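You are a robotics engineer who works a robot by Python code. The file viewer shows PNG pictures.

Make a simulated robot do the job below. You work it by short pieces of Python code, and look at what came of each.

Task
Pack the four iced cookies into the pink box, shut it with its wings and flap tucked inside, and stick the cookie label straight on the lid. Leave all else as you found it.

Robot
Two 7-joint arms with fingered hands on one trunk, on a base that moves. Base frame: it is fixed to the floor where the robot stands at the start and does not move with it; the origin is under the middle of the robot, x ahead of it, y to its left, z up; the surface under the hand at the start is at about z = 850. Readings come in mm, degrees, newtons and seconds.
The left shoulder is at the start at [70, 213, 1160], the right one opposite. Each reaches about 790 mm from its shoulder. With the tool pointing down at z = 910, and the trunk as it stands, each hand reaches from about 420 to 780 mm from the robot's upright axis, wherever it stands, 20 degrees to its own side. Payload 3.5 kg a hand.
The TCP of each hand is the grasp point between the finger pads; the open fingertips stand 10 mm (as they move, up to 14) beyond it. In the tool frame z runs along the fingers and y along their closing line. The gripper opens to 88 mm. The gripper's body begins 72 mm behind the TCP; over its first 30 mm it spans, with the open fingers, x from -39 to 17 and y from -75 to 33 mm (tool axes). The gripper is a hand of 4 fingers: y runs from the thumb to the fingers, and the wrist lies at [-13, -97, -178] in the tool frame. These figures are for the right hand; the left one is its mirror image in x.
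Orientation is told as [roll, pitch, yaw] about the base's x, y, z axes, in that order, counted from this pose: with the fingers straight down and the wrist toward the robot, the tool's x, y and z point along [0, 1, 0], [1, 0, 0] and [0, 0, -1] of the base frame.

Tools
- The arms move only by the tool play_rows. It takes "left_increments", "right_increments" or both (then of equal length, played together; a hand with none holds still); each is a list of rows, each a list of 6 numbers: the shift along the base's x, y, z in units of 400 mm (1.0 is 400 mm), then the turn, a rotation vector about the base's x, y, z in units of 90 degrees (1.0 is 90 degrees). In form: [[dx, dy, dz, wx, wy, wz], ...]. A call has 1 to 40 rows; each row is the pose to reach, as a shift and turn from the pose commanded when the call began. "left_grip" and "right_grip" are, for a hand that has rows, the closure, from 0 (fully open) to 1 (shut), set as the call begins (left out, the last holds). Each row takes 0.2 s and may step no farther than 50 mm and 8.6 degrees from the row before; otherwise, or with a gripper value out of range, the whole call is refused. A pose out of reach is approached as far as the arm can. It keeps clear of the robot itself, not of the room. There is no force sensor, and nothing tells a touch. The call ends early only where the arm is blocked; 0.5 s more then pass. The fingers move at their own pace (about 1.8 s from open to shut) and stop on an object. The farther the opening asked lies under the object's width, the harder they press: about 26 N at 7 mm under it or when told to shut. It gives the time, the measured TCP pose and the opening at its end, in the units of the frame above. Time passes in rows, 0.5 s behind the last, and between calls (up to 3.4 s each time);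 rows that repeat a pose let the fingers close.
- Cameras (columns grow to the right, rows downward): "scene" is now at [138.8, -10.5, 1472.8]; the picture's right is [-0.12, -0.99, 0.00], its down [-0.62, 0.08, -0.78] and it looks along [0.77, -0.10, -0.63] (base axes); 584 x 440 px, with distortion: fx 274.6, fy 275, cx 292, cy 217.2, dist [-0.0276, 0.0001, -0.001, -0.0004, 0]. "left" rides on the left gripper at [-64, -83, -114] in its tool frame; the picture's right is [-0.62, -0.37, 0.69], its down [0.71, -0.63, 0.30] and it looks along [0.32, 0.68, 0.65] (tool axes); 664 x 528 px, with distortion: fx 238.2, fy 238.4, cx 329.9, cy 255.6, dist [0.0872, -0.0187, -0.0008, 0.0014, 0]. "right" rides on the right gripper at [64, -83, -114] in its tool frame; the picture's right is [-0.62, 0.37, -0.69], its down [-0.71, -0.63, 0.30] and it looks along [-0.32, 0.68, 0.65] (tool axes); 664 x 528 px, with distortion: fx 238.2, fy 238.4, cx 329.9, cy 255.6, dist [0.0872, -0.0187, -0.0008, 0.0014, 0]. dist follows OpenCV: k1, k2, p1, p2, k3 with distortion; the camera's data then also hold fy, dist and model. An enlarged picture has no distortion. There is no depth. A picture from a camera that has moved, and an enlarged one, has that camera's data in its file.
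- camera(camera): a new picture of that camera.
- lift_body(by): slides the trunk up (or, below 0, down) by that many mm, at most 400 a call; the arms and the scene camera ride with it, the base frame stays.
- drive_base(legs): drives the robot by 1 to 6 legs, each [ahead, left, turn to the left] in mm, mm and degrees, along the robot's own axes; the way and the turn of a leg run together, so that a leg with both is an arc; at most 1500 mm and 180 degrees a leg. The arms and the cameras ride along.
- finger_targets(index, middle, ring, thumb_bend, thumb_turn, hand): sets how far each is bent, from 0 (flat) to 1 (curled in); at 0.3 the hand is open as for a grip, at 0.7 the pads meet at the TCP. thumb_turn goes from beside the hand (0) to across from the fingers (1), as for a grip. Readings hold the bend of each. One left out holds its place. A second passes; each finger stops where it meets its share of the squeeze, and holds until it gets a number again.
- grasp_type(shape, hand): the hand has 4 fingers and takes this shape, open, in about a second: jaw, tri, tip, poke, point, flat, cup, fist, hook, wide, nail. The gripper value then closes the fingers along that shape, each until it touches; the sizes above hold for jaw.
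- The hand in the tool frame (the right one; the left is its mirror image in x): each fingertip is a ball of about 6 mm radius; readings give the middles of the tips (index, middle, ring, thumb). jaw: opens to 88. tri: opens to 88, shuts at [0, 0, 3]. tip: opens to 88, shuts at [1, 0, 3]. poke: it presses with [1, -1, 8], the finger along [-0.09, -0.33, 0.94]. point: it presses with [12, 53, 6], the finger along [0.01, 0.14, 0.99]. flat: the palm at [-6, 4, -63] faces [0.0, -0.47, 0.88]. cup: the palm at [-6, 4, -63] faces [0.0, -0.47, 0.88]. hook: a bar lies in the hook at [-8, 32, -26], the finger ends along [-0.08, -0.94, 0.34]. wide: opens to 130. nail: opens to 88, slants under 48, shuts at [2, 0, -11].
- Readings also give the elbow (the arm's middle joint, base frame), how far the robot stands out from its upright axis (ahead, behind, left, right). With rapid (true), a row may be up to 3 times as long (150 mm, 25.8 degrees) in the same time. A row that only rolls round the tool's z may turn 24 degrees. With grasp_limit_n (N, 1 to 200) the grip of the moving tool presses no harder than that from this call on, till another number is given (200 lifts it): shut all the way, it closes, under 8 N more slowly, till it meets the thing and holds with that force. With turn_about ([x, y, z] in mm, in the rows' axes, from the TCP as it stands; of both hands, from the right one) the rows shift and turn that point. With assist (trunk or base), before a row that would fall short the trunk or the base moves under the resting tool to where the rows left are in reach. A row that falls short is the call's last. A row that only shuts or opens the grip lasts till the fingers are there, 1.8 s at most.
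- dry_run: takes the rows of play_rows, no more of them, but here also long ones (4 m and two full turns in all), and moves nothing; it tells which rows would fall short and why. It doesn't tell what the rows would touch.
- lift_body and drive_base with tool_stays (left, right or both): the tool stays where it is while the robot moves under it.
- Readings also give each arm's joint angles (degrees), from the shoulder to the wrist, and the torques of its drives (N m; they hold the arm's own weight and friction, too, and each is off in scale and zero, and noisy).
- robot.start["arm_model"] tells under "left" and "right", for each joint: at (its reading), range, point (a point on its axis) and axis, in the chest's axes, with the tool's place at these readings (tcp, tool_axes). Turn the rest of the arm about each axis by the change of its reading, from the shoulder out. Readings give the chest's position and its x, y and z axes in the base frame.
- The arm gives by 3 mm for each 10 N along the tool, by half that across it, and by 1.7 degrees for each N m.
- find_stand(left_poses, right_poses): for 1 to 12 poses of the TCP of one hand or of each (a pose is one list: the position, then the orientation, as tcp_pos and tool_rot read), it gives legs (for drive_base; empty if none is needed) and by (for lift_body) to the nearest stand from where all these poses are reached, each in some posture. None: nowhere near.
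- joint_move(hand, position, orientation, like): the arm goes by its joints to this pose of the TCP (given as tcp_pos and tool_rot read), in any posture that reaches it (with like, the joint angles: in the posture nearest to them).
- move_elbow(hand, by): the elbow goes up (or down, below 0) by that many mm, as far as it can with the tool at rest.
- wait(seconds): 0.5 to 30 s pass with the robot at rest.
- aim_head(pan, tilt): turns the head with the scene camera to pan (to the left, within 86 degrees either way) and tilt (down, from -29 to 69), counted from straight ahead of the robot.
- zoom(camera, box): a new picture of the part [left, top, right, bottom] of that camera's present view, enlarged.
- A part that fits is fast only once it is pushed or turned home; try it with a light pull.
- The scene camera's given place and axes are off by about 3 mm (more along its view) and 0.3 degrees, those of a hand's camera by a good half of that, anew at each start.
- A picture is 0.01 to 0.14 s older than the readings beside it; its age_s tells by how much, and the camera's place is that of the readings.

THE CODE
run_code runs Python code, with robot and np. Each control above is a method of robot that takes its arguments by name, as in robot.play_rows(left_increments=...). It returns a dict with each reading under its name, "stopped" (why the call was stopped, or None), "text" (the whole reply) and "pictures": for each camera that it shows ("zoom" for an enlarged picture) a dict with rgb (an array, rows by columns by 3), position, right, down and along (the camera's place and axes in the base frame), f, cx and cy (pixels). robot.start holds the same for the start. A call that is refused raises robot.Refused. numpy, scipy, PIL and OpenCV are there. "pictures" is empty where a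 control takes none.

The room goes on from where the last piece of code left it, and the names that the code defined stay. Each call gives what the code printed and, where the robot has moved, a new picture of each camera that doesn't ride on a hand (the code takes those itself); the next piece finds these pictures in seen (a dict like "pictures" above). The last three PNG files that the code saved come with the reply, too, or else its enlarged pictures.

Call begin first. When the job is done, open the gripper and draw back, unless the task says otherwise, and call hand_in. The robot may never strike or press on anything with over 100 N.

Request:
begin()

```text
The code runs in /workdir/runs/start0.
clock: 0.0
left_tcp_pos: [508.3, 239.7, 1074.2]
left_tool_rot: [0.0, 0.1, -0.1]
left_gripper_width: 87.6
left_shape: jaw
left_bend: [0.3, 0.3, 0.3, 0.3, 0.97]
left_fingertips: [[-5.2, 49.2, 1.8], [8.8, 50.4, 4.3], [23.2, 50.4, -0.7], [-0.2, -50.2, 1.2]]
left_joint angles: [164.0, 0.7, -8.4, 117.8, -6.4, -9.3, -4.6]
left_joint torques: [10.05, -1.41, -0.56, -6.75, -0.02, 0.35, 0.02]
left_elbow: [181.9, 222.5, 1435.8]
right_tcp_pos: [473.9, -210.2, 1077.9]
right_tool_rot: [0.0, 0.0, 0.0]
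right_gripper_width: 87.4
right_shape: jaw
right_bend: [0.3, 0.3, 0.3, 0.3, 0.97]
right_fingertips: [[5.5, 48.8, 1.9], [-9.0, 49.7, 2.4], [-22.6, 49.5, -0.1], [-0.9, -50.9, 0.5]]
right_joint angles: [170.0, -5.4, -7.1, 125.8, -9.0, -7.4, 0.3]
right_joint torques: [6.97, 0.62, -1.07, -4.16, -0.08, 0.37, 0.08]
right_elbow: [151.6, -186.3, 1445.2]
trunk travel left (down, up): [-723.0, 117.0]
robot x, y, heading: [0.8, 1.8, 0.0]
stands out: [573.0, 265.0, 292.0, 271.0]
chest position: [2.9, 0.8, 1160.8]
chest axes: [[1.0, 0.0, -0.0025], [0.0, 1.0, -0.0002], [0.0025, 0.0002, 1.0]]
head pan, tilt: [-7.1, 38.8]
at 0 s; pictures: scene
```

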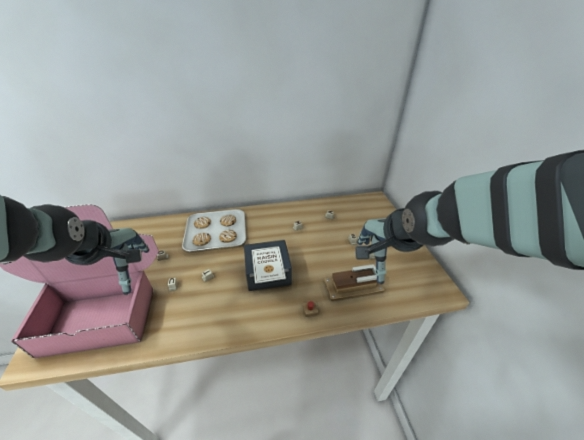

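```python
from PIL import Image
import json
print(robot.start.keys())
print(robot.start['arm_model'])
def save(p,name):
    Image.fromarray(p['rgb']).save(name)
r=robot.zoom(camera='scene',box=[0,190,180,370]); save(r['pictures']['zoom'],'z1.png'); print({k:v for k,v in r['pictures']['zoom'].items() if k!='rgb'}, r['pictures']['zoom']['rgb'].shape)
r=robot.zoom(camera='scene',box=[150,190,310,320]); save(r['pictures']['zoom'],'z2.png')
r=robot.zoom(camera='scene',box=[270,190,430,330]); save(r['pictures']['zoom'],'z3.png')
print(r['text'])
```

```text
dict_keys(['stopped', 'text', 'clock', 'left_tcp_pos', 'left_tool_rot', 'left_gripper_width', 'left_shape', 'left_bend', 'left_fingertips', 'left_joint angles', 'left_joint torques', 'left_elbow', 'right_tcp_pos', 'right_tool_rot', 'right_gripper_width', 'right_shape', 'right_bend', 'right_fingertips', 'right_joint angles', 'right_joint torques', 'right_elbow', 'trunk travel left (down, up)', 'robot x, y, heading', 'stands out', 'chest position', 'chest axes', 'head pan, tilt', 'pictures', 'arm_model'])
{'left': {'at': [164.02, 0.73, -8.42, 117.8, -6.37, -9.34, -4.62], 'range': [[-66.0, 170.0], [-23.0, 147.0], [-147.0, 147.0], [2.0, 144.0], [-84.0, 84.0], [-115.0, 115.0], [-172.0, 172.0]], 'point': [[67.1, 145.2, 0.3], [67.1, 212.7, 0.4], [91.3, 213.8, 85.5], [175.2, 220.7, 276.4], [353.2, 250.4, 144.6], [405.7, 251.3, 94.9], [439.0, 251.3, 51.1]], 'axis': [[0.0, -1.0, -0.0002], [-0.962, 0.0, 0.273], [-0.2729, -0.0126, -0.962], [-0.1443, 0.9891, 0.028], [0.685, 0.0794, 0.7242], [0.0642, -0.9968, 0.0486], [-0.605, -0.0002, 0.7962]], 'slides': [False, False, False, False, False, False, False], 'tcp': [503.3, 238.8, -82.6], 'tool_axes': [[-0.0001, 1.0, 0.0002], [1.0, 0.0001, 0.004], [0.004, 0.0002, -1.0]]}, 'right': {'at': [169.95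, -5.42, -7.14, 125.79, -9.0, -7.38, 0.25], 'range': [[-66.0, 170.0], [-23.0, 147.0], [-147.0, 147.0], [2.0, 144.0], [-84.0, 84.0], [-115.0, 115.0], [-172.0, 172.0]], 'point': [[67.1, -145.6, 0.3], [67.1, -213.1, 0.3], [82.3, -204.7, 87.1], [146.0, -188.8, 285.1], [320.4, -223.2, 149.7], [371.2, -223.1, 98.2], [404.5, -223.1, 54.4]], 'axis': [[0.0, -1.0, -0.0002], [0.9851, 0.0, -0.172], [0.1712, 0.0944, 0.9807], [0.1064, 0.9878, -0.1136], [-0.7117, -0.0041, -0.7024], [0.0035, -1.0, 0.0024], [0.6051, 0.0002, -0.7961]], 'slides': [False, False, False, False, False, False, False], 'tcp': [468.8, -210.5, -79.2], 'tool_axes': [[0.0, 1.0, 0.0003], [1.0, 0.0, 0.0042], [0.0042, 0.0003, -1.0]]}}
{'position': array([ 138.8,  -10.5, 1472.8]), 'right': array([-1.243e-01, -9.922e-01,  5.000e-04]), 'down': array([-0.624 ,  0.0778, -0.7776]), 'along': array([ 0.7715, -0.097 , -0.6288]), 'f': 647.8, 'cx': 739.6, 'cy': 65.4, 'age_s': 0.024} (443, 584, 3)
3.13 times; it has an f, cx and cy of its own
at 0 s; pictures: z1.png, z2.png, z3.png
```

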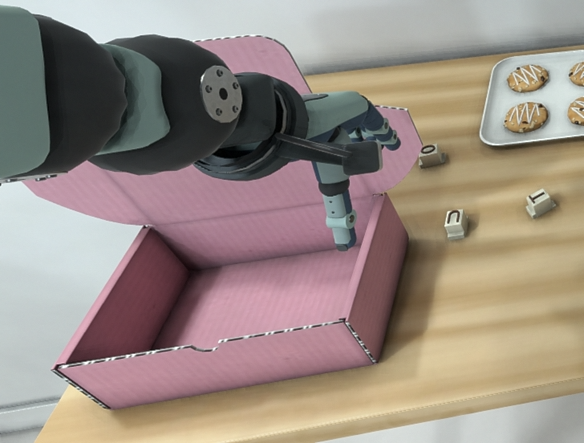

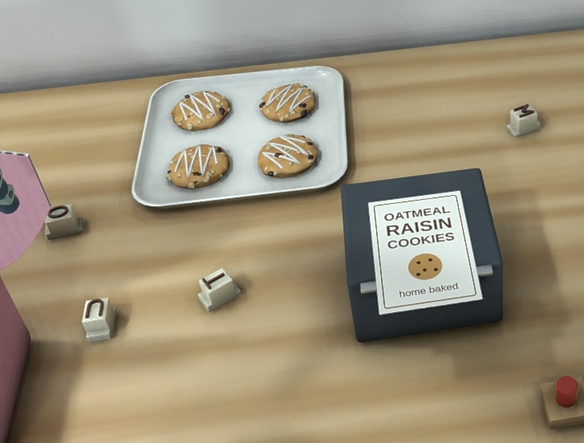

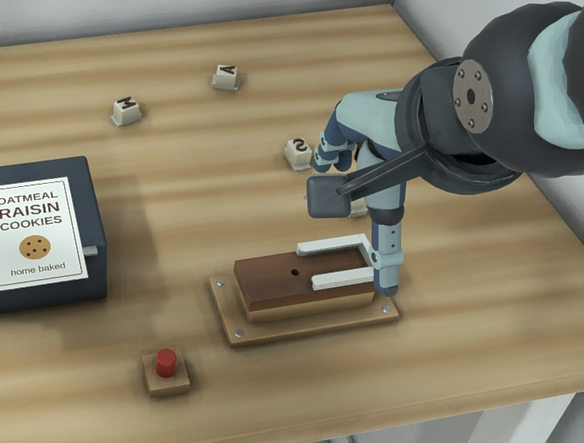

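```python
import cv2
from scipy.spatial.transform import Rotation as Rot
np.set_printoptions(precision=2,suppress=True,linewidth=150)
r=robot.camera(camera='left'); save(r['pictures']['left'],'l.png'); print({k:v for k,v in r['pictures']['left'].items() if k!='rgb'})
r=robot.camera(camera='right'); save(r['pictures']['right'],'r.png')
r=robot.zoom(camera='scene',box=[225,225,315,300]); save(r['pictures']['zoom'],'z3.png')
print(r.keys())
print({k:v for k,v in robot.start['pictures']['scene'].items() if k!='rgb'})
```

```text
{'position': array([ 428.1,  176. , 1190.3]), 'right': array([-0.37, -0.62, -0.69]), 'down': array([-0.63,  0.71, -0.3 ]), 'along': array([ 0.68,  0.32, -0.65]), 'f': 238.2, 'cx': 329.9, 'cy': 255.6, 'fy': 238.4, 'dist': array([ 0.09, -0.02, -0.  ,  0.  ,  0.  ]), 'model': 'radial', 'age_s': 0.045}
dict_keys(['stopped', 'text', '5.87 times; it has an f, cx and cy of its own', 'pictures'])
{'position': array([ 138.8,  -10.5, 1472.8]), 'right': array([-0.12, -0.99,  0.  ]), 'down': array([-0.62,  0.08, -0.78]), 'along': array([ 0.77, -0.1 , -0.63]), 'f': 274.6, 'cx': 292.0, 'cy': 217.2, 'fy': 275.0, 'dist': array([-0.03,  0.  , -0.  , -0.  ,  0.  ]), 'model': 'radial', 'age_s': 0.024}
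at 0 s; pictures: l.png, r.png, z3.png
```

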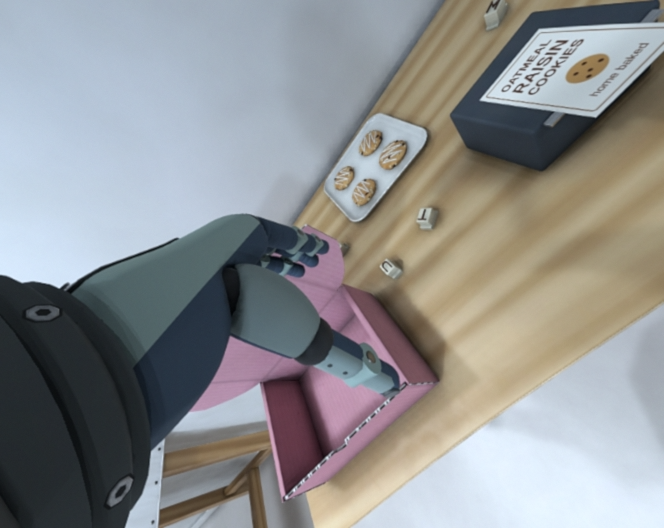

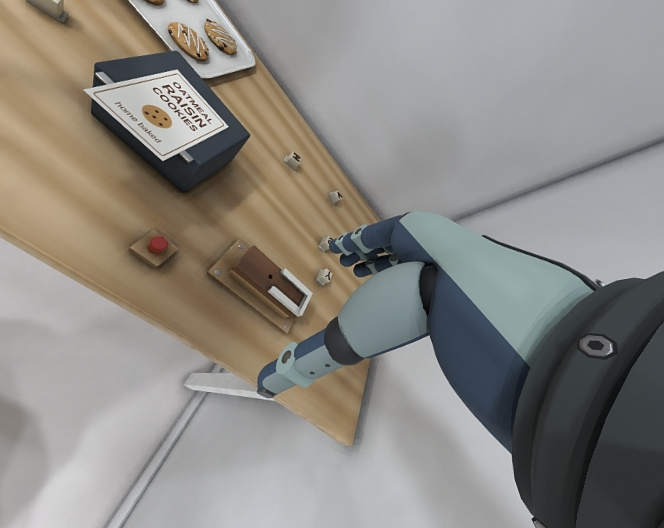

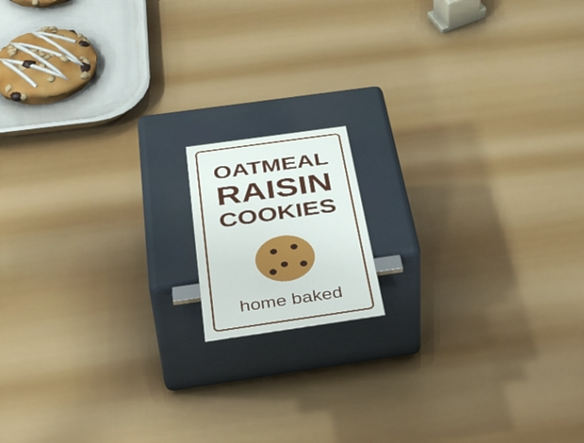

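```python
R0=np.array([[0,1,0],[1,0,0],[0,0,-1.]]).T
def rpy2R(rpy): return Rot.from_euler('xyz',rpy,degrees=True).as_matrix()@R0
def R2rpy(R): return Rot.from_matrix(R@R0.T).as_euler('xyz',degrees=True)
def ray(p,uv):
    u,v=uv
    fx=p['f']; fy=p.get('fy',fx)
    if 'dist' in p and p['dist'] is not None:
        K=np.array([[fx,0,p['cx']],[0,fy,p['cy']],[0,0,1.]])
        x,y=cv2.undistortPointsIter(np.array([[[u,v]]],float),K,np.array(p['dist'],float),None,None,(3,100,1e-9))[0,0]
    else:
        x=(u-p['cx'])/fx; y=(v-p['cy'])/fy
    d=x*np.array(p['right'])+y*np.array(p['down'])+np.array(p['along'])
    return np.array(p['position'],float), d/np.linalg.norm(d)
def onz(p,uv,z):
    o,d=ray(p,uv); return o+d*(z-o[2])/d[2]
def onplane(p,uv,p0,n):
    o,d=ray(p,uv); n=np.array(n,float); return o+d*((np.array(p0)-o)@n)/(d@n)
def proj(p,X):
    X=np.atleast_2d(np.array(X,float))-np.array(p['position'])
    c=np.stack([X@p['right'],X@p['down'],X@p['along']],1)
    x=c[:,0]/c[:,2]; y=c[:,1]/c[:,2]
    if 'dist' in p and p['dist'] is not None:
        k1,k2,p1,p2,k3=p['dist']; r2=x*x+y*y; s=1+k1*r2+k2*r2**2+k3*r2**3
        x,y=x*s+2*p1*x*y+p2*(r2+2*x*x), y*s+p1*(r2+2*y*y)+2*p2*x*y
    return np.stack([x*p['f']+p['cx'],y*p.get('fy',p['f'])+p['cy']],1)
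def tri(obs):
    A=np.zeros((3,3));b=np.zeros(3);rs=[]
    for p,uv in obs:
        o,d=ray(p,uv);M=np.eye(3)-np.outer(d,d);A+=M;b+=M@o;rs.append((o,M))
    X=np.linalg.solve(A,b)
    return X,[round(float(np.linalg.norm(M@(X-o))),1) for o,M in rs]
P={}
def cam(c,name=None,fn=None):
    p=robot.camera(camera=c)['pictures'][c]
    if name: P[name]=p
    save(p,(fn or name or c)+'.png'); return p
def zoom(c,box,name):
    p=robot.zoom(camera=c,box=[int(round(b)) for b in box])['pictures']['zoom']; P[name]=p; save(p,name+'.png'); return p
s0=robot.start['pictures']['scene']; P['s0']=s0
l0=robot.camera(camera='left')['pictures']['left']; r0=robot.camera(camera='right')['pictures']['right']
P['l0']=l0;P['r0']=r0
for n,uv in dict(tFL=(0,386),tFR=(469,302),tBR=(383,191),tBL=(110,221),boxFL=(33,357),boxFR=(140,342),c1=(202,222),c2=(228,220),c3=(201,239),c4=(228,236),dFL=(249,290),dFR=(291,284)).items():
    print(n,onz(s0,uv,850))
print(tri([(s0,(201,239)),(l0,(364,192))]))
print(tri([(s0,(228,236)),(l0,(393,154)),(r0,(189,41))]))
print(tri([(s0,(268.5,269)),(l0,(587,68)),(r0,(156,117))]))
print(tri([(s0,(12,341)),(l0,(284,499))]))
print(tri([(s0,(127,323)),(l0,(437,381))]))
```

```text
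tFL [418.24 572.27 850.  ]
tFR [ 491.61 -526.26  850.  ]
tBR [1025.99 -498.5   850.  ]
tBL [961.44 543.35 850.  ]
boxFL [476.46 536.14 850.  ]
boxFR [487.78 302.4  850.  ]
c1 [915.39 212.8  850.  ]
c2 [915.35 121.84 850.  ]
c3 [826.71 204.93 850.  ]
c4 [830.56 117.24 850.  ]
dFL [604.93  48.74 850.  ]
dFR [610.78 -67.18 850.  ]
(array([804.  , 197.81, 872.18]), [1.2, 1.2])
(array([816.01, 114.25, 864.55]), [1.1, 2.8, 1.7])
(array([605.18,  -9.52, 928.87]), [1.0, 3.1, 2.7])
(array([474.17, 532.79, 928.4 ]), [1.1, 1.1])
(array([464.87, 268.2 , 971.72]), [10.0, 10.0])
at 0 s; pictures: none, as the robot has not moved
```

```python
S={}   # latest readings
cmd={}
def upd(r):
    for k,v in r.items():
        if k not in('pictures',): S[k]=v
    return r
upd(robot.start)
def meas(h): return np.array(S[h+'_tcp_pos'],float), rpy2R(S[h+'_tool_rot'])
def sync(h=None):
    for k in ([h] if h else ['left','right']): cmd[k]=meas(k)
sync()
def toR(o):
    o=np.array(o,float)
    return o if o.shape==(3,3) else rpy2R(o)
def interp(a,b,n):
    rv=Rot.from_matrix(b[1]@a[1].T).as_rotvec()
    return [(a[0]+(b[0]-a[0])*i/n, Rot.from_rotvec(rv*i/n).as_matrix()@a[1]) for i in range(1,n+1)]
def nsteps(a,b,step,astep):
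    return max(1,int(np.ceil(max(np.linalg.norm(b[0]-a[0])/step, np.degrees(Rot.from_matrix(b[1]@a[1].T).magnitude())/astep)-1e-6)))
def mkpath(a,wps,step=35,astep=7):
    out=[]
    for p,o in wps:
        b=(a[0] if p is None else np.array(p,float), a[1] if o is None else toR(o))
        out+=interp(a,b,nsteps(a,b,step,astep)); a=b
    return out
def rows(a,path): return [list(map(float,np.r_[(p-a[0])/400, np.degrees(Rot.from_matrix(R@a[1].T).as_rotvec())/90])) for p,R in path]
def st(h):
    print(h,'pos',np.array(S[h+'_tcp_pos']),'rot',np.array(S[h+'_tool_rot']),'w',S[h+'_gripper_width'],'err',np.round(meas(h)[0]-cmd[h][0],1),'q',np.round(S[h+'_joint angles']).astype(int))
def play(paths,grips={},quiet=False,**kw):
    n=max(len(v) for v in paths.values())
    paths={h:v+[v[-1]]*(n-len(v)) for h,v in paths.items()}
    ok=True
    for i in range(0,n,40):
        a=dict(kw)
        for h,v in paths.items():
            a[h+'_increments']=rows(cmd[h],v[i:i+40])
            if grips.get(h) is not None: a[h+'_grip']=float(grips[h])
        r=upd(robot.play_rows(**a))
        for h,v in paths.items(): cmd[h]=v[i:i+40][-1]
        S['last']=r
        if r['stopped'] or 'short' in r['text']:
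            print('!! STOP',r['stopped'],'|',[l for l in r['text'].split('\n') if 'short' in l or 'block' in l]); ok=False
            for h in paths: st(h); sync(h)
            return ok
    if not quiet:
        for h in paths: st(h)
    return ok
def go(h,p=None,o=None,grip=None,step=35,astep=7,hold=0,**kw):
    path=mkpath(cmd[h],[(p,o)],step,astep); path+=[path[-1]]*hold
    return play({h:path},{h:grip},**kw)
def gow(h,wps,grip=None,step=35,astep=7,hold=0,**kw):
    path=mkpath(cmd[h],wps,step,astep); path+=[path[-1]]*hold
    return play({h:path},{h:grip},**kw)
def rel(h,d,**kw): return go(h,cmd[h][0]+np.array(d,float),None,**kw)
def dry(h,wps):
    path=[]
    for p,o in wps: path.append((np.array(p,float),toR(o)))
    r=robot.dry_run(**{h+'_increments':rows(cmd[h],path)}); print(r['text']); return r
r=dry('left',[([480,60,1100],[0,0,0])])
go('left',[480,60,1100],[0,0,0])
print(S['last']['text'])
r=upd(robot.aim_head(pan=35,tilt=45)); print(r['text'][-300:])
```

```text
every row is in reach
left fingertips at the last pose, as now bent (base frame): [[528.0, 54.0, 1099.0], [529.0, 68.0, 1098.0], [529.0, 82.0, 1101.0], [429.0, 59.0, 1100.0]]
left pos [ 481.5   59.9 1100.3] rot [ 0.   0.1 -0.1] w 87.6 err [ 1.5 -0.1  0.3] q [168  -6  28 116  18 -16  18]
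clock: 2.3
left_tcp_pos: [481.5, 59.9, 1100.3]
left_tool_rot: [0.0, 0.1, -0.1]
left_gripper_width: 87.6
left_shape: jaw
left_bend: [0.3, 0.3, 0.3, 0.3, 0.97]
left_fingertips: [[-5.2, 49.2, 1.8], [8.8, 50.4, 4.3], [23.2, 50.4, -0.7], [-0.2, -50.2, 1.2]]
left_joint angles: [167.8, -5.8, 27.5, 115.5, 17.6, -16.5, 17.6]
left_joint torques: [9.22, 3.31, -0.67, -6.74, 0.21, 0.36, 0.03]
left_elbow: [154.4, 170.6, 1440.3]
right_tcp_pos: [473.8, -211.5, 1078.1]
right_tool_rot: [0.0, 0.1, 0.0]
right_gripper_width: 87.4
right_shape: jaw
right_bend: [0.3, 0.3, 0.3, 0.3, 0.97]
right_fingertips: [[5.5, 48.8, 1.9], [-9.0, 49.7, 2.4], [-22.6, 49.5, -0.1], [-0.9, -50.9, 0.5]]
right_joint angles: [169.8, -5.4, -7.2, 125.8, -9.0, -7.4, 0.2]
right_joint torques: [7.09, 0.67, -0.86, -4.04, -0.08, 0.36, 0.09]
right_elbow: [151.6, -186.3, 1445.2]
left joints allow a turn about the tool's z of: [130.0, -30.0]
trunk travel left (down, up): [-723.0, 117.0]
robot x, y, heading: [0.8, 1.8, 0.0]
stands out: [545.0, 265.0, 270.0, 271.0]
chest position: [2.0, -1.7, 1161.2]
chest axes: [[1.0, 0.0, -0.0024], [0.0, 1.0, 0.0005], [0.0024, -0.0005, 1.0]]
head pan, tilt: [-7.1, 38.8]
ht_elbow: [151.6, -186.3, 1445.2]
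trunk travel left (down, up): [-723.0, 117.0]
robot x, y, heading: [0.8, 1.8, 0.0]
stands out: [546.0, 265.0, 271.0, 271.0]
chest position: [1.9, -1.6, 1161.2]
chest axes: [[1.0, 0.0, -0.0024], [0.0, 1.0, 0.0004], [0.0024, -0.0004, 1.0]]
head pan, tilt: [35.1, 45.0]
at 4 s; pictures: scene
```

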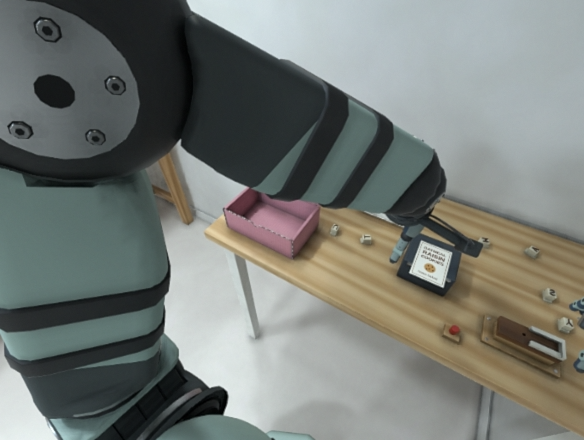

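```python
go('left',[470,230,1100],[0,0,0])
r=upd(robot.move_elbow(hand='left',by=-200)); print(r['left_elbow'], r['left_joint angles'], r['stopped'])
r=upd(robot.move_elbow(hand='right',by=-200)); print(r['right_elbow'], r['right_joint angles'], r['stopped'])
st('left');st('right'); print(r['stands out'])
```

```text
left pos [ 470.4  231.3 1100.9] rot [-0.1  0.1 -0.1] w 87.6 err [0.4 1.3 0.9] q [170  30  20 124  35 -10 -14]
[217.2, 434.9, 1294.9] [134.5, 53.3, 77.2, 120.2, 81.9, -0.5, -23.5] None
[160.5, -128.5, 1429.3] [166.8, -18.5, -19.2, 125.4, -26.5, -6.5, 4.4] None
left pos [ 470.2  231.2 1099.7] rot [-0.1  0.1 -0.1] w 87.6 err [ 0.2  1.2 -0.3] q [134  53  77 120  82   0 -23]
right pos [ 473.2 -208.7 1078.1] rot [-0.1  0.1  0. ] w 87.4 err [-0.7  1.5  0.2] q [167 -18 -19 125 -26  -6   4]
[538.0, 265.0, 501.0, 278.0]
at 8 s; pictures: scene
```

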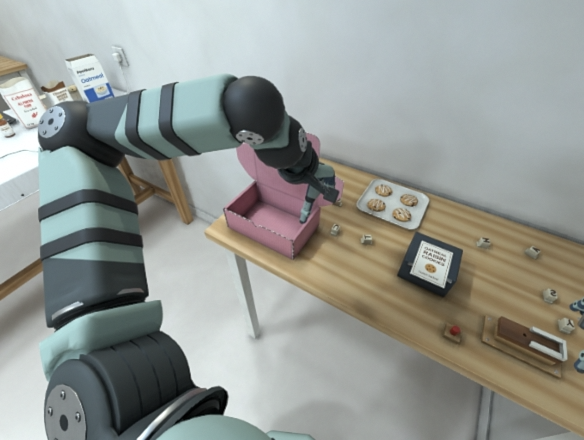

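```python
p=seen['scene']; P['s1']=p
print(onz(p,(188,222),0), onz(p,(255,337),0), onz(p,(0,293),200), onz(p,(0,215),850))
r=upd(robot.move_elbow(hand='left',by=80))
r=upd(robot.drive_base(legs=[[0,400,0]])); print(r['stopped'], r['robot x, y, heading']); sync()
r=upd(robot.aim_head(pan=0,tilt=45)); sync()
st('left');st('right')
```

```text
[ 825.08 1485.84    0.  ] [470.38 533.23   0.  ] [-189.56 1697.72  200.  ] [  76.13 1186.94  850.  ]
None [-3.3, 390.8, 0.6]
left pos [ 467.6  632.2 1100.4] rot [0.  0.1 0.5] w 87.6 err [0. 0. 0.] q [160  43  40 123  56  -7 -19]
right pos [ 474.7  190.5 1078.4] rot [0.  0.1 0.4] w 87.4 err [0. 0. 0.] q [167 -18 -19 125 -26  -6   4]
at 14 s; pictures: scene
```

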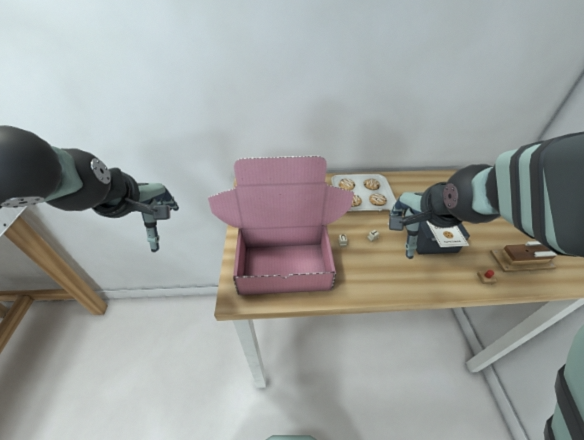

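```python
P['s2']=seen['scene']
zoom('scene',[195,145,370,305],'b1')
cam('left','l1'); cam('right','r1')
```

```text
at 14 s; pictures: b1.png, l1.png, r1.png
```

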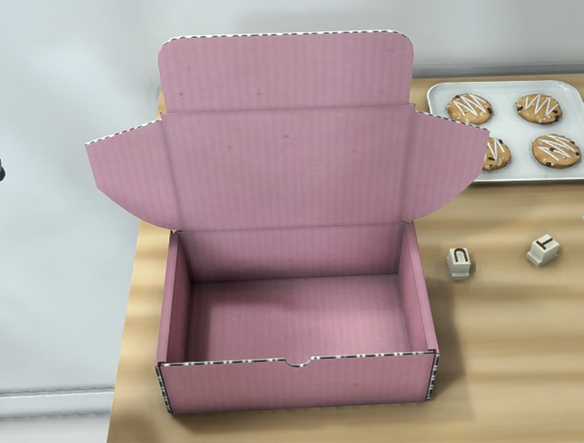

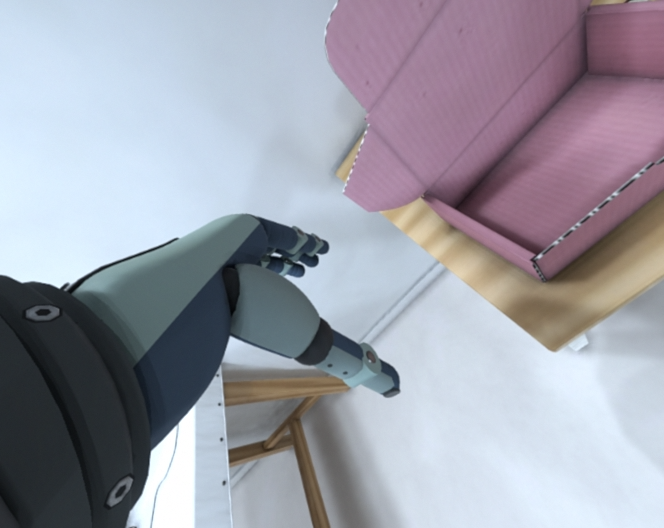

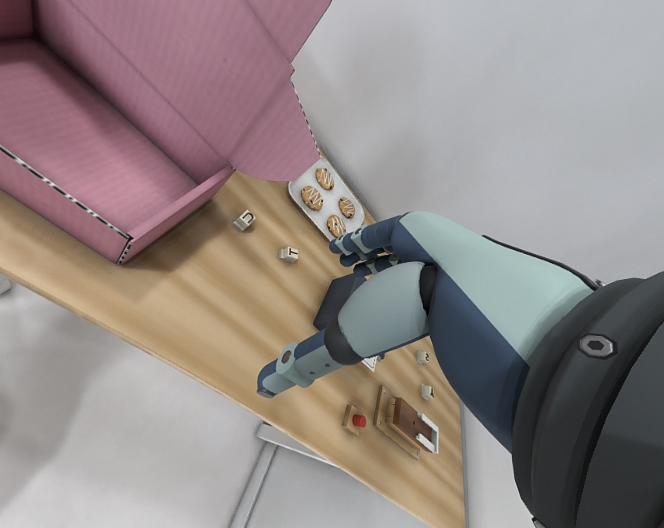

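```python
b1,l1,r1=P['b1'],P['l1'],P['r1']
print('FLtop',tri([(b1,(157,364)),(l1,(533,260))]))
print('FLbot',tri([(b1,(170,414)),(l1,(545,281))]))
print('FRtop',tri([(b1,(438,351)),(r1,(131,238))]))
print('FRbot',tri([(b1,(429,400)),(r1,(120,263))]))
print('BLtop',tri([(b1,(172,231)),(l1,(422,196))]))
print('BRtop',tri([(b1,(412,222)),(r1,(234,169))]))
print('LwingTip',tri([(b1,(85,143)),(l1,(343,193))]))
print('LwingRoot',tri([(b1,(161,120)),(l1,(368,124))]))
print('RwingTip',tri([(b1,(490,129)),(r1,(320,157))]))
print('RwingRoot',tri([(b1,(415,111)),(r1,(291,80))]))
print('inBL',tri([(b1,(192,283)),(l1,(456,208))]))
print('inBR',tri([(b1,(399,274)),(l1,(586,72))]))
print('inBL r',tri([(b1,(192,283)),(r1,(33,38))]))
zoom('left',[300,0,664,300],'l1z'); zoom('right',[0,0,364,300],'r1z')
```

```text
FLtop (array([470.45, 530.83, 935.59]), [1.2, 1.2])
FLbot (array([470.76, 531.32, 854.81]), [1.3, 1.3])
FRtop (array([483.93, 302.84, 935.3 ]), [0.1, 0.1])
FRbot (array([485.89, 301.93, 854.77]), [0.4, 0.4])
BLtop (array([617.46, 540.67, 934.64]), [1.3, 1.3])
BRtop (array([635.05, 311.74, 928.91]), [0.1, 0.1])
LwingTip (array([ 611.86,  597.7 , 1048.06]), [0.5, 0.5])
LwingRoot (array([ 614.9 ,  531.45, 1072.39]), [1.9, 1.9])
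RwingTip (array([ 639.46,  254.  , 1042.26]), [0.0, 0.0])
RwingRoot (array([ 635.8 ,  320.73, 1065.65]), [1.1, 1.1])
inBL (array([595.6 , 523.75, 886.38]), [3.1, 3.1])
inBR (array([628.5 , 319.2 , 860.08]), [1.7, 1.7])
inBL r (array([611.08, 529.73, 859.04]), [1.9, 1.9])
at 14 s; pictures: l1z.png, r1z.png
```

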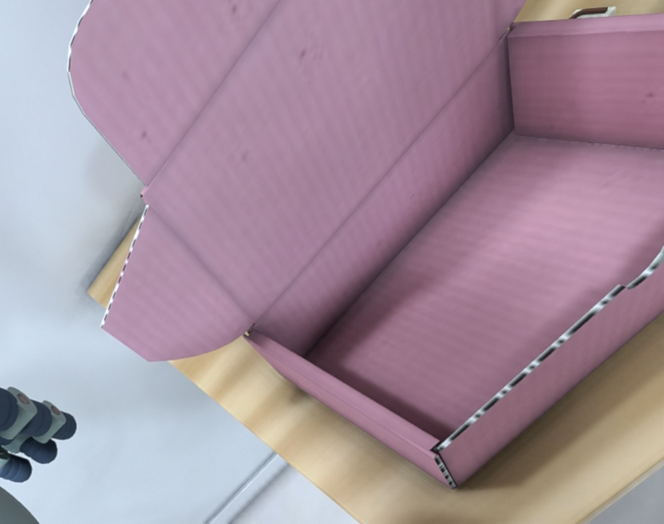

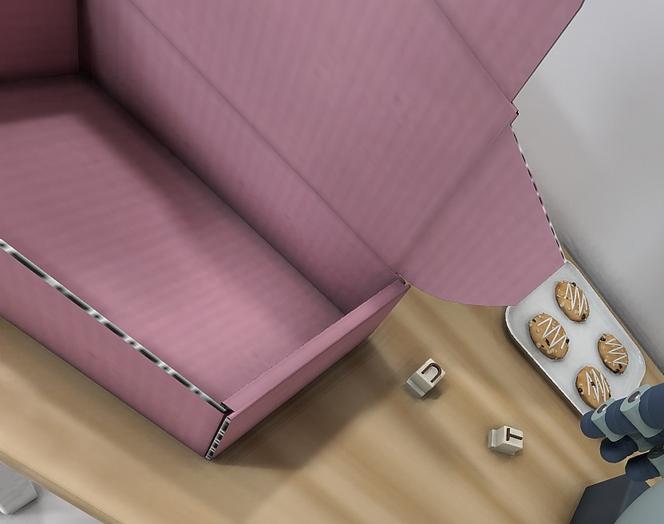

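```python
zoom('scene',[325,165,400,220],'t1')
zoom('right',[280,150,380,250],'t1r')
for yw in (0,45,90):
    r=robot.find_stand(right_poses=[[900,200,870,0,0,45],[900,115,870,0,0,45],[812,115,870,0,0,45],[550,470,870,0,0,yw],[550,380,870,0,0,yw],[550,380,1000,0,0,yw]]); print('R',yw,r['text'])
for yw in (0,-45,-90):
    r=robot.find_stand(left_poses=[[900,200,870,0,0,-45],[900,115,870,0,0,-45],[812,115,870,0,0,-45],[550,470,870,0,0,yw],[550,380,870,0,0,yw],[550,380,1000,0,0,yw]]); print('L',yw,r['text'])
```

```text
R 0 legs: [[225.0, -150.0, 0.0], [0.0, 0.0, 30.0]]
by: -100.0
R 45 legs: [[225.0, -225.0, 0.0], [0.0, 0.0, 30.0]]
by: 0.0
R 90 legs: [[300.0, -150.0, 0.0]]
by: -100.0
L 0 legs: [[300.0, -450.0, 0.0]]
by: -100.0
L -45 legs: [[300.0, -375.0, 0.0]]
by: -100.0
L -90 legs: [[300.0, -300.0, 0.0]]
by: -100.0
at 14 s; pictures: scene, t1.png, t1r.png
```

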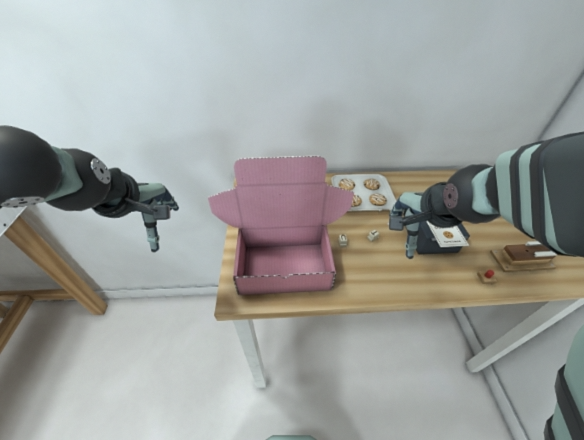

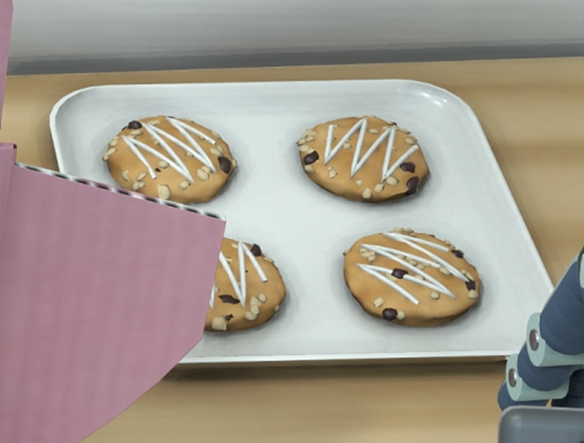

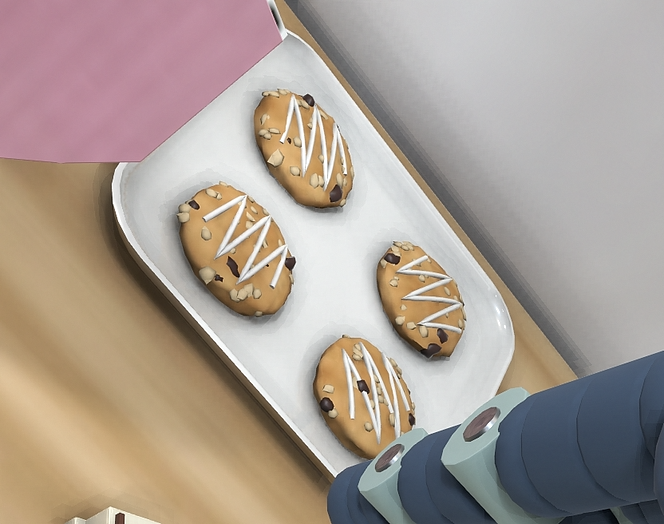

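```python
t1,t1r=P['t1'],P['t1r']
for a,b in [((311,157),(392,258)),((390,314),(326,404)),((398,273),(362,385)),((134,125),(309,100)),((225,164),(336,193)),((256,249),(290,263)),((229,299),(233,267))]:
    print(tri([(t1,a),(t1r,b)]))
def cookies(p,z=865,minA=800):
    hsv=cv2.cvtColor(p['rgb'],cv2.COLOR_RGB2HSV)
    return hsv
for n,pts in dict(c1=[(104,160),(236,165),(170,116),(175,203)],c2=[(297,152),(431,170),(360,116),(370,201)],c4=[(343,268),(481,285),(410,231),(415,324)]).items():
    X=np.array([onz(t1,q,865) for q in pts]); print(n,X[:,:2].round(0).tolist(), X.mean(0))
for n,pts in dict(c3=[(179,215),(220,182),(295,275),(262,316)]).items():
    X=np.array([onz(t1r,q,865) for q in pts]); print(n,X[:,:2].round(0).tolist(), X.mean(0))
print([onz(t1,q,868).round(0) for q in [(50,115),(90,86),(430,81),(470,110),(200,361),(500,355),(552,290)]])
```

```text
(array([899.68, 145.69, 861.62]), [1.4, 1.4])
(array([804.92, 127.35, 851.75]), [1.2, 1.2])
(array([820.2 , 122.62, 861.64]), [1.4, 1.4])
(array([920.51, 224.15, 863.66]), [1.5, 1.5])
(array([892.7 , 186.24, 863.04]), [1.4, 1.4])
(array([841.21, 179.77, 856.5 ]), [1.0, 1.0])
(array([807.92, 196.87, 857.05]), [1.0, 1.0])
c1 [[891.0, 242.0], [888.0, 183.0], [924.0, 208.0], [861.0, 214.0]] [890.89 212.09 865.  ]
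c2 [[898.0, 154.0], [885.0, 96.0], [925.0, 120.0], [863.0, 128.0]] [892.62 124.67 865.  ]
c4 [[818.0, 148.0], [808.0, 92.0], [843.0, 115.0], [783.0, 125.0]] [812.87 120.08 865.  ]
c3 [[794.0, 227.0], [828.0, 225.0], [829.0, 176.0], [794.0, 176.0]] [811.03 200.92 865.  ]
[array([920., 264., 868.]), array([943., 244., 868.]), array([948.,  84., 868.]), array([926.,  70., 868.]), array([757., 219., 868.]), array([762.,  96., 868.]), array([801.,  64., 868.])]
at 14 s; pictures: none, as the robot has not moved
```

```python
from scipy.optimize import least_squares
AM=robot.start['arm_model']
def fk_chest(h,q):
    m=AM[h]; R=np.eye(3); t=np.zeros(3); pts=[]
    for i in range(7):
        a=np.array(m['axis'][i]); a=a/np.linalg.norm(a); p=np.array(m['point'][i])
        pts.append(R@p+t)
        Ri=Rot.from_rotvec(a*np.radians(q[i]-m['at'][i])).as_matrix()
        t=R@(p-Ri@p)+t; R=R@Ri
    return R@np.array(m['tcp'])+t, R@np.array(m['tool_axes']).T, pts
def chest(): return np.array(S['chest position']), np.array(S['chest axes']).T
def mkchest(x,y,hd=0,z=1160): return np.array([x,y,z],float), Rot.from_euler('z',hd,degrees=True).as_matrix()
def fk(h,q,ch=None):
    c,C=ch or chest(); p,R,pts=fk_chest(h,q); return C@p+c, C@R, [C@x+c for x in pts]
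print(fk('left',S['left_joint angles'])[0],S['left_tcp_pos'], R2rpy(fk('left',S['left_joint angles'])[1]))
print(fk('right',S['right_joint angles'])[0],S['right_tcp_pos'])
def ik(h,p,o,ch=None,q0=None,tries=1,wq=0.02):
    R=toR(o); p=np.array(p,float); rg=np.array(AM[h]['range']); best=None
    rng=np.random.default_rng(0)
    for k in range(tries):
        qs=np.array(q0 if q0 is not None else S[h+'_joint angles'],float) if k==0 else rng.uniform(rg[:,0],rg[:,1])
        qs=np.clip(qs,rg[:,0]+2.1,rg[:,1]-2.1)
        def f(q):
            pp,RR,_=fk(h,q,ch)
            return np.r_[pp-p,200*Rot.from_matrix(RR@R.T).as_rotvec(),wq*(q-qs)]
        s=least_squares(f,qs,bounds=(rg[:,0]+2,rg[:,1]-2),max_nfev=60)
        e=np.linalg.norm(s.fun[:6])
        if best is None or e<best[1]: best=(s.x,e)
        if e<1: break
    return best
import time
t=time.time()
for bx,by,hd,cz in [(200,260,0,1160),(200,300,0,1160),(200,350,0,1160),(200,300,0,1100)]:
    ch=mkchest(bx,by,hd,cz); print(bx,by,hd,cz)
    for tgt in [([892,212,870],0),([892,124,870],0),([892,212,870],45),([892,124,870],45),([812,120,870],45),([552,460,870],0),([552,460,870],45),([552,460,870],90),([552,380,870],90),([552,380,1020],90)]:
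        q,e=ik('right',tgt[0],[0,0,tgt[1]],ch,q0=[140,30,40,100,30,0,0],tries=2)
        print('   ',tgt,q.round(0),round(e,1),fk('right',q,ch)[2][3].round(0))
print(time.time()-t)
```

```text
[ 465.49  631.56 1101.49] [467.6, 632.2, 1100.4] [ 0.01 -0.    0.47]
[ 472.53  190.86 1078.7 ] [474.7, 190.5, 1078.4]
200 260 0 1160
    ([892, 212, 870], 0) [100. -11.  25.  44.  28. -14. -10.] 0.0 [ 555.  114. 1184.]
    ([892, 124, 870], 0) [104.   3.  27.  55.  24.  -8. -17.] 0.0 [ 560.   46. 1206.]
    ([892, 212, 870], 45) [ 93.  -2.  25.  31.  -2. -35. -46.] 0.1 [ 563.   69. 1149.]
    ([892, 124, 870], 45) [ 95.   9.  26.  37.  -5. -36. -53.] 0.1 [ 562.   14. 1161.]
    ([812, 120, 870], 45) [111.  19.  24.  77.  -2. -15. -58.] 0.0 [ 541.  -37. 1238.]
    ([552, 460, 870], 0) [ 90. -21.  81.  89.  82.  34.  18.] 44.9 [ 532.  179. 1155.]
    ([552, 460, 870], 45) [109. -21.  64.  98.  45.  23. -17.] 0.0 [ 523.  177. 1234.]
    ([552, 460, 870], 90) [116. -20.  44.  93.   0.  -5. -58.] 0.0 [ 519.  165. 1262.]
    ([552, 380, 870], 90) [117.  -5.  43. 107.   1.  -0. -68.] 0.0 [ 537.   94. 1273.]
    ([552, 380, 1020], 90) [137.   3.  54. 111.   7. -17. -57.] 0.0 [ 482.   54. 1364.]
200 300 0 1160
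    ([892, 212, 870], 0) [102.  -4.  27.  51.  26. -10. -14.] 0.0 [ 559.  122. 1197.]
    ([892, 124, 870], 0) [105.   8.  26.  58.  21.  -8. -20.] 0.0 [ 558.   60. 1210.]
    ([892, 212, 870], 45) [ 95.   3.  25.  36.  -3. -35. -49.] 0.1 [ 564.   82. 1158.]
    ([892, 124, 870], 45) [ 94.  13.  26.  36.  -6. -39. -56.] 0.1 [ 559.   33. 1157.]
    ([812, 120, 870], 45) [111.  23.  23.  76.  -3. -18. -62.] 0.0 [ 533.  -19. 1236.]
    ([552, 460, 870], 0) [ 97. -21.  76.  96.  82.  27.  27.] 29.2 [ 531.  219. 1188.]
    ([552, 460, 870], 45) [120. -21.  54. 108.  32.  22.  -9.] 0.0 [ 507.  215. 1280.]
    ([552, 460, 870], 90) [117. -13.  44. 100.   1.  -2. -63.] 0.0 [ 530.  171. 1269.]
    ([552, 380, 870], 90) [117.   2.  41. 113.   2.   0. -74.] 0.0 [ 541.   95. 1275.]
    ([552, 380, 1020], 90) [137.  10.  52. 117.   8. -17. -61.] 0.0 [ 479.   56. 1365.]
200 350 0 1160
    ([892, 212, 870], 0) [104.   3.  27.  56.  24.  -8. -17.] 0.0 [ 560.  135. 1206.]
    ([892, 124, 870], 0) [105.  13.  24.  58.  18.  -9. -25.] 0.0 [ 554.   80. 1210.]
    ([892, 212, 870], 45) [ 95.   9.  26.  37.  -5. -36. -53.] 0.1 [ 562.  103. 1161.]
    ([892, 124, 870], 45) [ 92.  17.  28.  30.  -7. -45. -60.] 0.1 [ 554.   63. 1144.]
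    ([812, 120, 870], 45) [111.  28.  20.  73.  -5. -23. -65.] 0.0 [ 524.    7. 1231.]
    ([552, 460, 870], 0) [104. -21.  70. 106.  82.  23.  38.] 11.2 [ 527.  268. 1217.]
    ([552, 460, 870], 45) [122. -14.  50. 118.  28.  27. -11.] 0.0 [ 515.  232. 1293.]
    ([552, 460, 870], 90) [117.  -4.  42. 109.   1.  -0. -70.] 0.0 [ 539.  175. 1274.]
    ([552, 380, 870], 90) [117.  12.  39. 119.   2.   0. -81.] 0.0 [ 538.   96. 1274.]
    ([552, 380, 1020], 90) [139.  20.  49. 123.  10. -18. -67.] 0.0 [ 469.   59. 1363.]
200 300 0 1100
    ([892, 212, 870], 0) [110.  -3.  28.  55.  29. -14. -13.] 0.0 [ 551.  117. 1179.]
    ([892, 124, 870], 0) [113.   9.  27.  61.  24. -12. -21.] 0.0 [ 548.   56. 1190.]
    ([892, 212, 870], 45) [104.   5.  26.  43.  -1. -36. -48.] 0.0 [ 560.   75. 1145.]
    ([892, 124, 870], 45) [104.  14.  25.  43.  -4. -41. -54.] 0.0 [ 554.   27. 1144.]
    ([812, 120, 870], 45) [120.  24.  23.  79.   1. -22. -61.] 0.0 [ 517.  -25. 1213.]
    ([552, 460, 870], 0) [111. -21.  80. 100.  82.  16.  31.] 25.7 [ 517.  219. 1190.]
    ([552, 460, 870], 45) [132. -18.  58. 112.  31.  14.  -5.] 0.0 [ 479.  203. 1272.]
    ([552, 460, 870], 90) [125.  -9.  49. 104.   3.  -7. -59.] 0.0 [ 514.  154. 1250.]
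    ([552, 380, 870], 90) [125.   6.  46. 116.   5.  -5. -69.] 0.0 [ 519.   79. 1256.]
    ([552, 380, 1020], 90) [144.  13.  55. 114.   8. -26. -57.] 0.0 [ 451.   45. 1329.]
8.135280132293701
at 14 s; pictures: none, as the robot has not moved
```

```python
dry('left',[([300,850,1120],[0,0,40])])
go('left',[300,850,1120],[0,0,40])
go('right',[475,160,1100],[0,0,0])
r=upd(robot.drive_base(legs=[[200,-72,-0.6]])); print(r['stopped'], r['robot x, y, heading']); sync()
r=upd(robot.grasp_type(shape='tri',hand='right')); print(r['right_fingertips'],r['right_bend'],r['right_gripper_width'])
r=upd(robot.aim_head(pan=-10,tilt=45)); sync()
st('left');st('right')
```

```text
left hand would fall short: row 1 (row 1: joint 1, 5 at its end (1 is at the shoulder); short by 157.0 mm and 23.0 degrees; another posture of the arm reaches the last pose; with assist the robot looks for a place from which the rows are in reach)
left fingertips at the last pose, as now bent (base frame): [[340.0, 874.0, 1119.0], [332.0, 886.0, 1118.0], [323.0, 897.0, 1121.0], [261.0, 815.0, 1120.0]]
!! STOP None | ['left hand out of reach, approached as far as the arm can: row 4 (row 4: joint 1, 5 at its end (1 is at the shoulder); short by 18.0 mm and 2.0 degrees)']
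left pos [ 394.4  726.1 1109.7] rot [-0.1  0.3 17.7] w 87.6 err [  94.4 -123.9  -10.3] q [170  62  44 132  83  -6 -14]
right pos [ 471.9  157.8 1100.5] rot [ 0.   0.  -0.1] w 87.4 err [-3.1 -2.2  0.5] q [169 -12 -22 123 -24 -12  -1]
None [196.9, 328.6, -0.2]
[[7.5, 48.8, 0.9], [-6.2, 50.6, 2.6], [-21.0, -6.8, -41.9], [-0.9, -50.9, 0.5]] [0.31, 0.3, 0.91, 0.3, 0.97] 86.4
left pos [ 598.   649.8 1109.5] rot [ 0.1  0.2 17.2] w 87.6 err [0. 0. 0.] q [170  62  44 132  83  -7 -14]
right pos [ 670.6   81.8 1101. ] rot [-0.1  0.  -0.6] w 86.4 err [0. 0. 0.] q [169 -12 -22 123 -24 -12  -1]
at 21 s; pictures: scene
```

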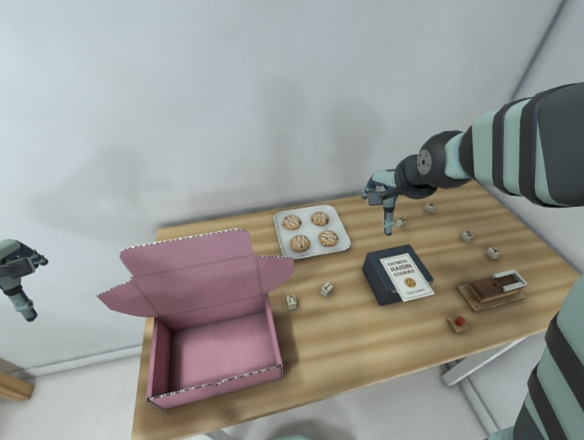

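```python
p=seen['scene']; P['s3']=p
print(proj(p,[[470.5,531,935],[484,303,935],[612,597.7,1048],[639.5,254,1042]]))
zoom('scene',[85,215,305,425],'b2')
zoom('scene',[268,195,358,265],'t2')
```

```text
[[146.17 400.67]
 [281.44 367.19]
 [ 94.81 296.15]
 [293.26 256.95]]
at 21 s; pictures: b2.png, t2.png
```

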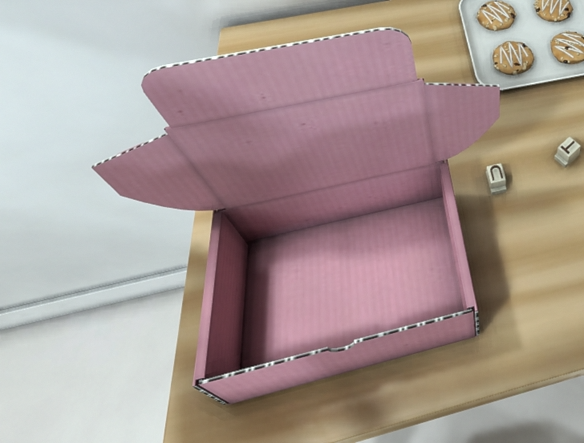

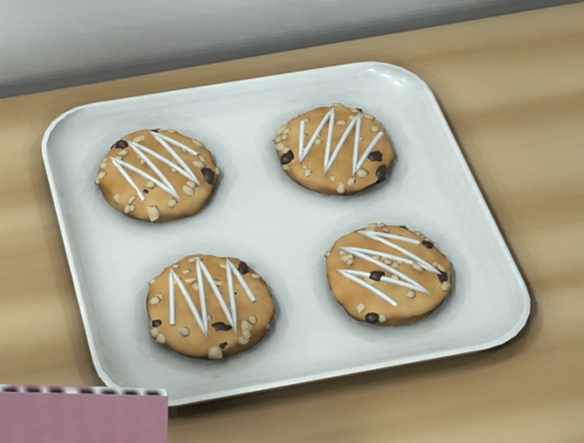

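```python
def cookie_fit(p,z,minA=300,draw=None):
    hsv=cv2.cvtColor(p['rgb'],cv2.COLOR_RGB2HSV)
    m=((hsv[...,0]>=8)&(hsv[...,0]<=20)&(hsv[...,1]>95)&(hsv[...,2]>70)).astype(np.uint8)
    m=cv2.morphologyEx(m,cv2.MORPH_CLOSE,np.ones((9,9),np.uint8))
    cs,_=cv2.findContours(m,cv2.RETR_EXTERNAL,cv2.CHAIN_APPROX_NONE); out=[]
    for c in cs:
        if cv2.contourArea(c)<minA: continue
        hl=cv2.convexHull(c)[:,0]
        X=np.array([onz(p,q,z)[:2] for q in hl],np.float32)
        if len(X)<6: continue
        (cx,cy),(a,b),an=cv2.fitEllipse(X)
        if 40<a<80 and 40<b<80: out.append(np.round([cx,cy,a,b,an],1))
    return out
for z in (858,862): print(z,cookie_fit(P['t2'],z))
ok=go('right',[790,100,960],[0,0,20])
p=cam('right','r2')
uv=proj(p,[[852,162,860]])[0]; print(uv)
zoom('right',[uv[0]-130,uv[1]-110,uv[0]+130,uv[1]+110],'r2z')
```

```text
858 [array([817.8, 201.2,  56.9,  59.9,  70.4]), array([821.3, 117.5,  56.8,  60.3,  63.7]), array([854.6,  36.1,  44.9,  75.6,  83.4]), array([901.6, 209.9,  57.3,  61.2,  84.5]), array([903.3, 121.6,  56.4,  60. ,  68.5])]
862 [array([814.6, 201.9,  56.5,  59.5,  70.4]), array([818. , 118.8,  56.4,  59.9,  63.7]), array([851.1,  37.9,  44.6,  75.1,  83.4]), array([897.8, 210.6,  56.9,  60.8,  84.5]), array([899.5, 122.8,  56. ,  59.6,  68.5])]
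right pos [788.   99.5 957.6] rot [ 0.3  0.3 19.8] w 86.4 err [-2.  -0.5 -2.4] q [133   0 -17  95 -29  -3 -17]
[267.43 236.68]
at 22 s; pictures: scene, r2.png, r2z.png
```

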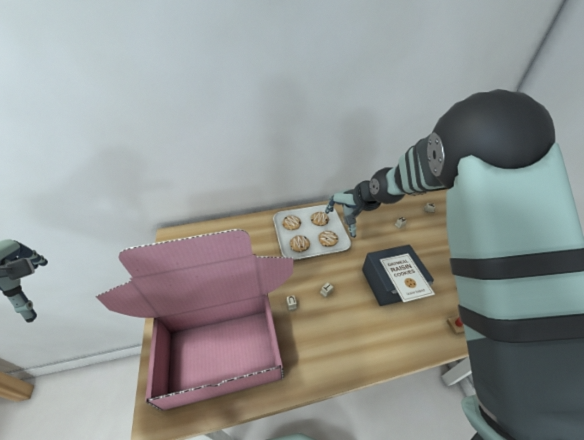

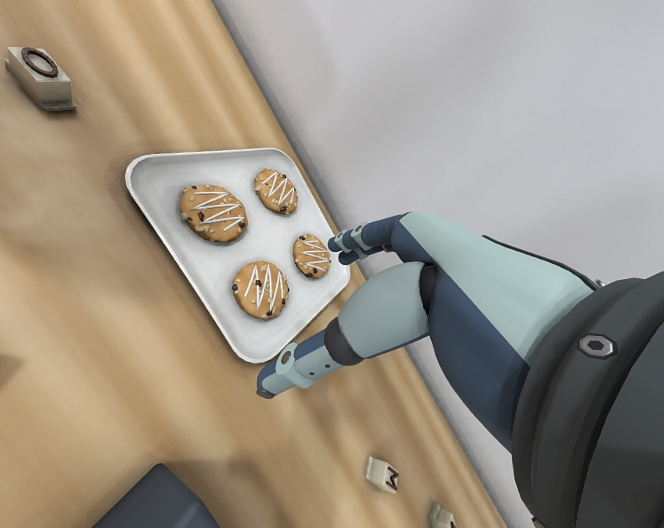

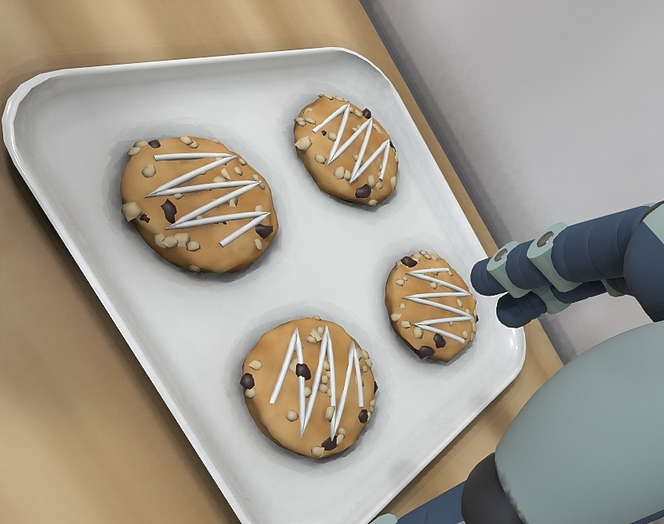

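```python
for z in (858,862): print(z,cookie_fit(P['r2z'],z))
ok=go('right',[840,0,940],[0,0,20])
p=cam('right','r3')
uv=proj(p,[[852,162,860]])[0]; print(uv)
zoom('right',[uv[0]-120,uv[1]-100,uv[0]+120,uv[1]+100],'r3z')
for z in (858,862): print(z,cookie_fit(P['r3z'],z))
```

```text
858 [array([818.3, 115.5,  58. ,  59.4,  73.6]), array([901.2, 119.4,  57.5,  61. ,  70.9]), array([814.8, 200.1,  58.3,  60. ,  94. ]), array([899.3, 208.8,  57.8,  62.6, 101. ])]
862 [array([815.9, 115.8,  56.9,  58.3,  73.6]), array([897.2, 119.7,  56.4,  59.9,  70.9]), array([812.5, 198.9,  57.2,  58.9,  94. ]), array([895.3, 207.3,  56.7,  61.4, 101. ])]
right pos [839.8  -0.7 939.7] rot [ 0.2  0.1 19.7] w 86.4 err [-0.2 -0.7 -0.3] q [120  14 -20  69 -34 -16 -19]
[166.2  138.37]
858 [array([819.2, 117.9,  58.7,  59.2, 115. ]), array([902.9, 121.6,  58.5,  60. , 114.1]), array([901.2, 211.6,  58.8,  63.9, 128.2]), array([816.2, 202.5,  59.3,  61.2, 129.4])]
862 [array([817.7, 116.2,  57.5,  58. , 115. ]), array([899.7, 119.8,  57.3,  58.8, 114.1]), array([898. , 207.9,  57.7,  62.6, 128.2]), array([814.7, 199.1,  58.1,  60. , 129.4])]
at 24 s; pictures: scene, r3.png, r3z.png
```

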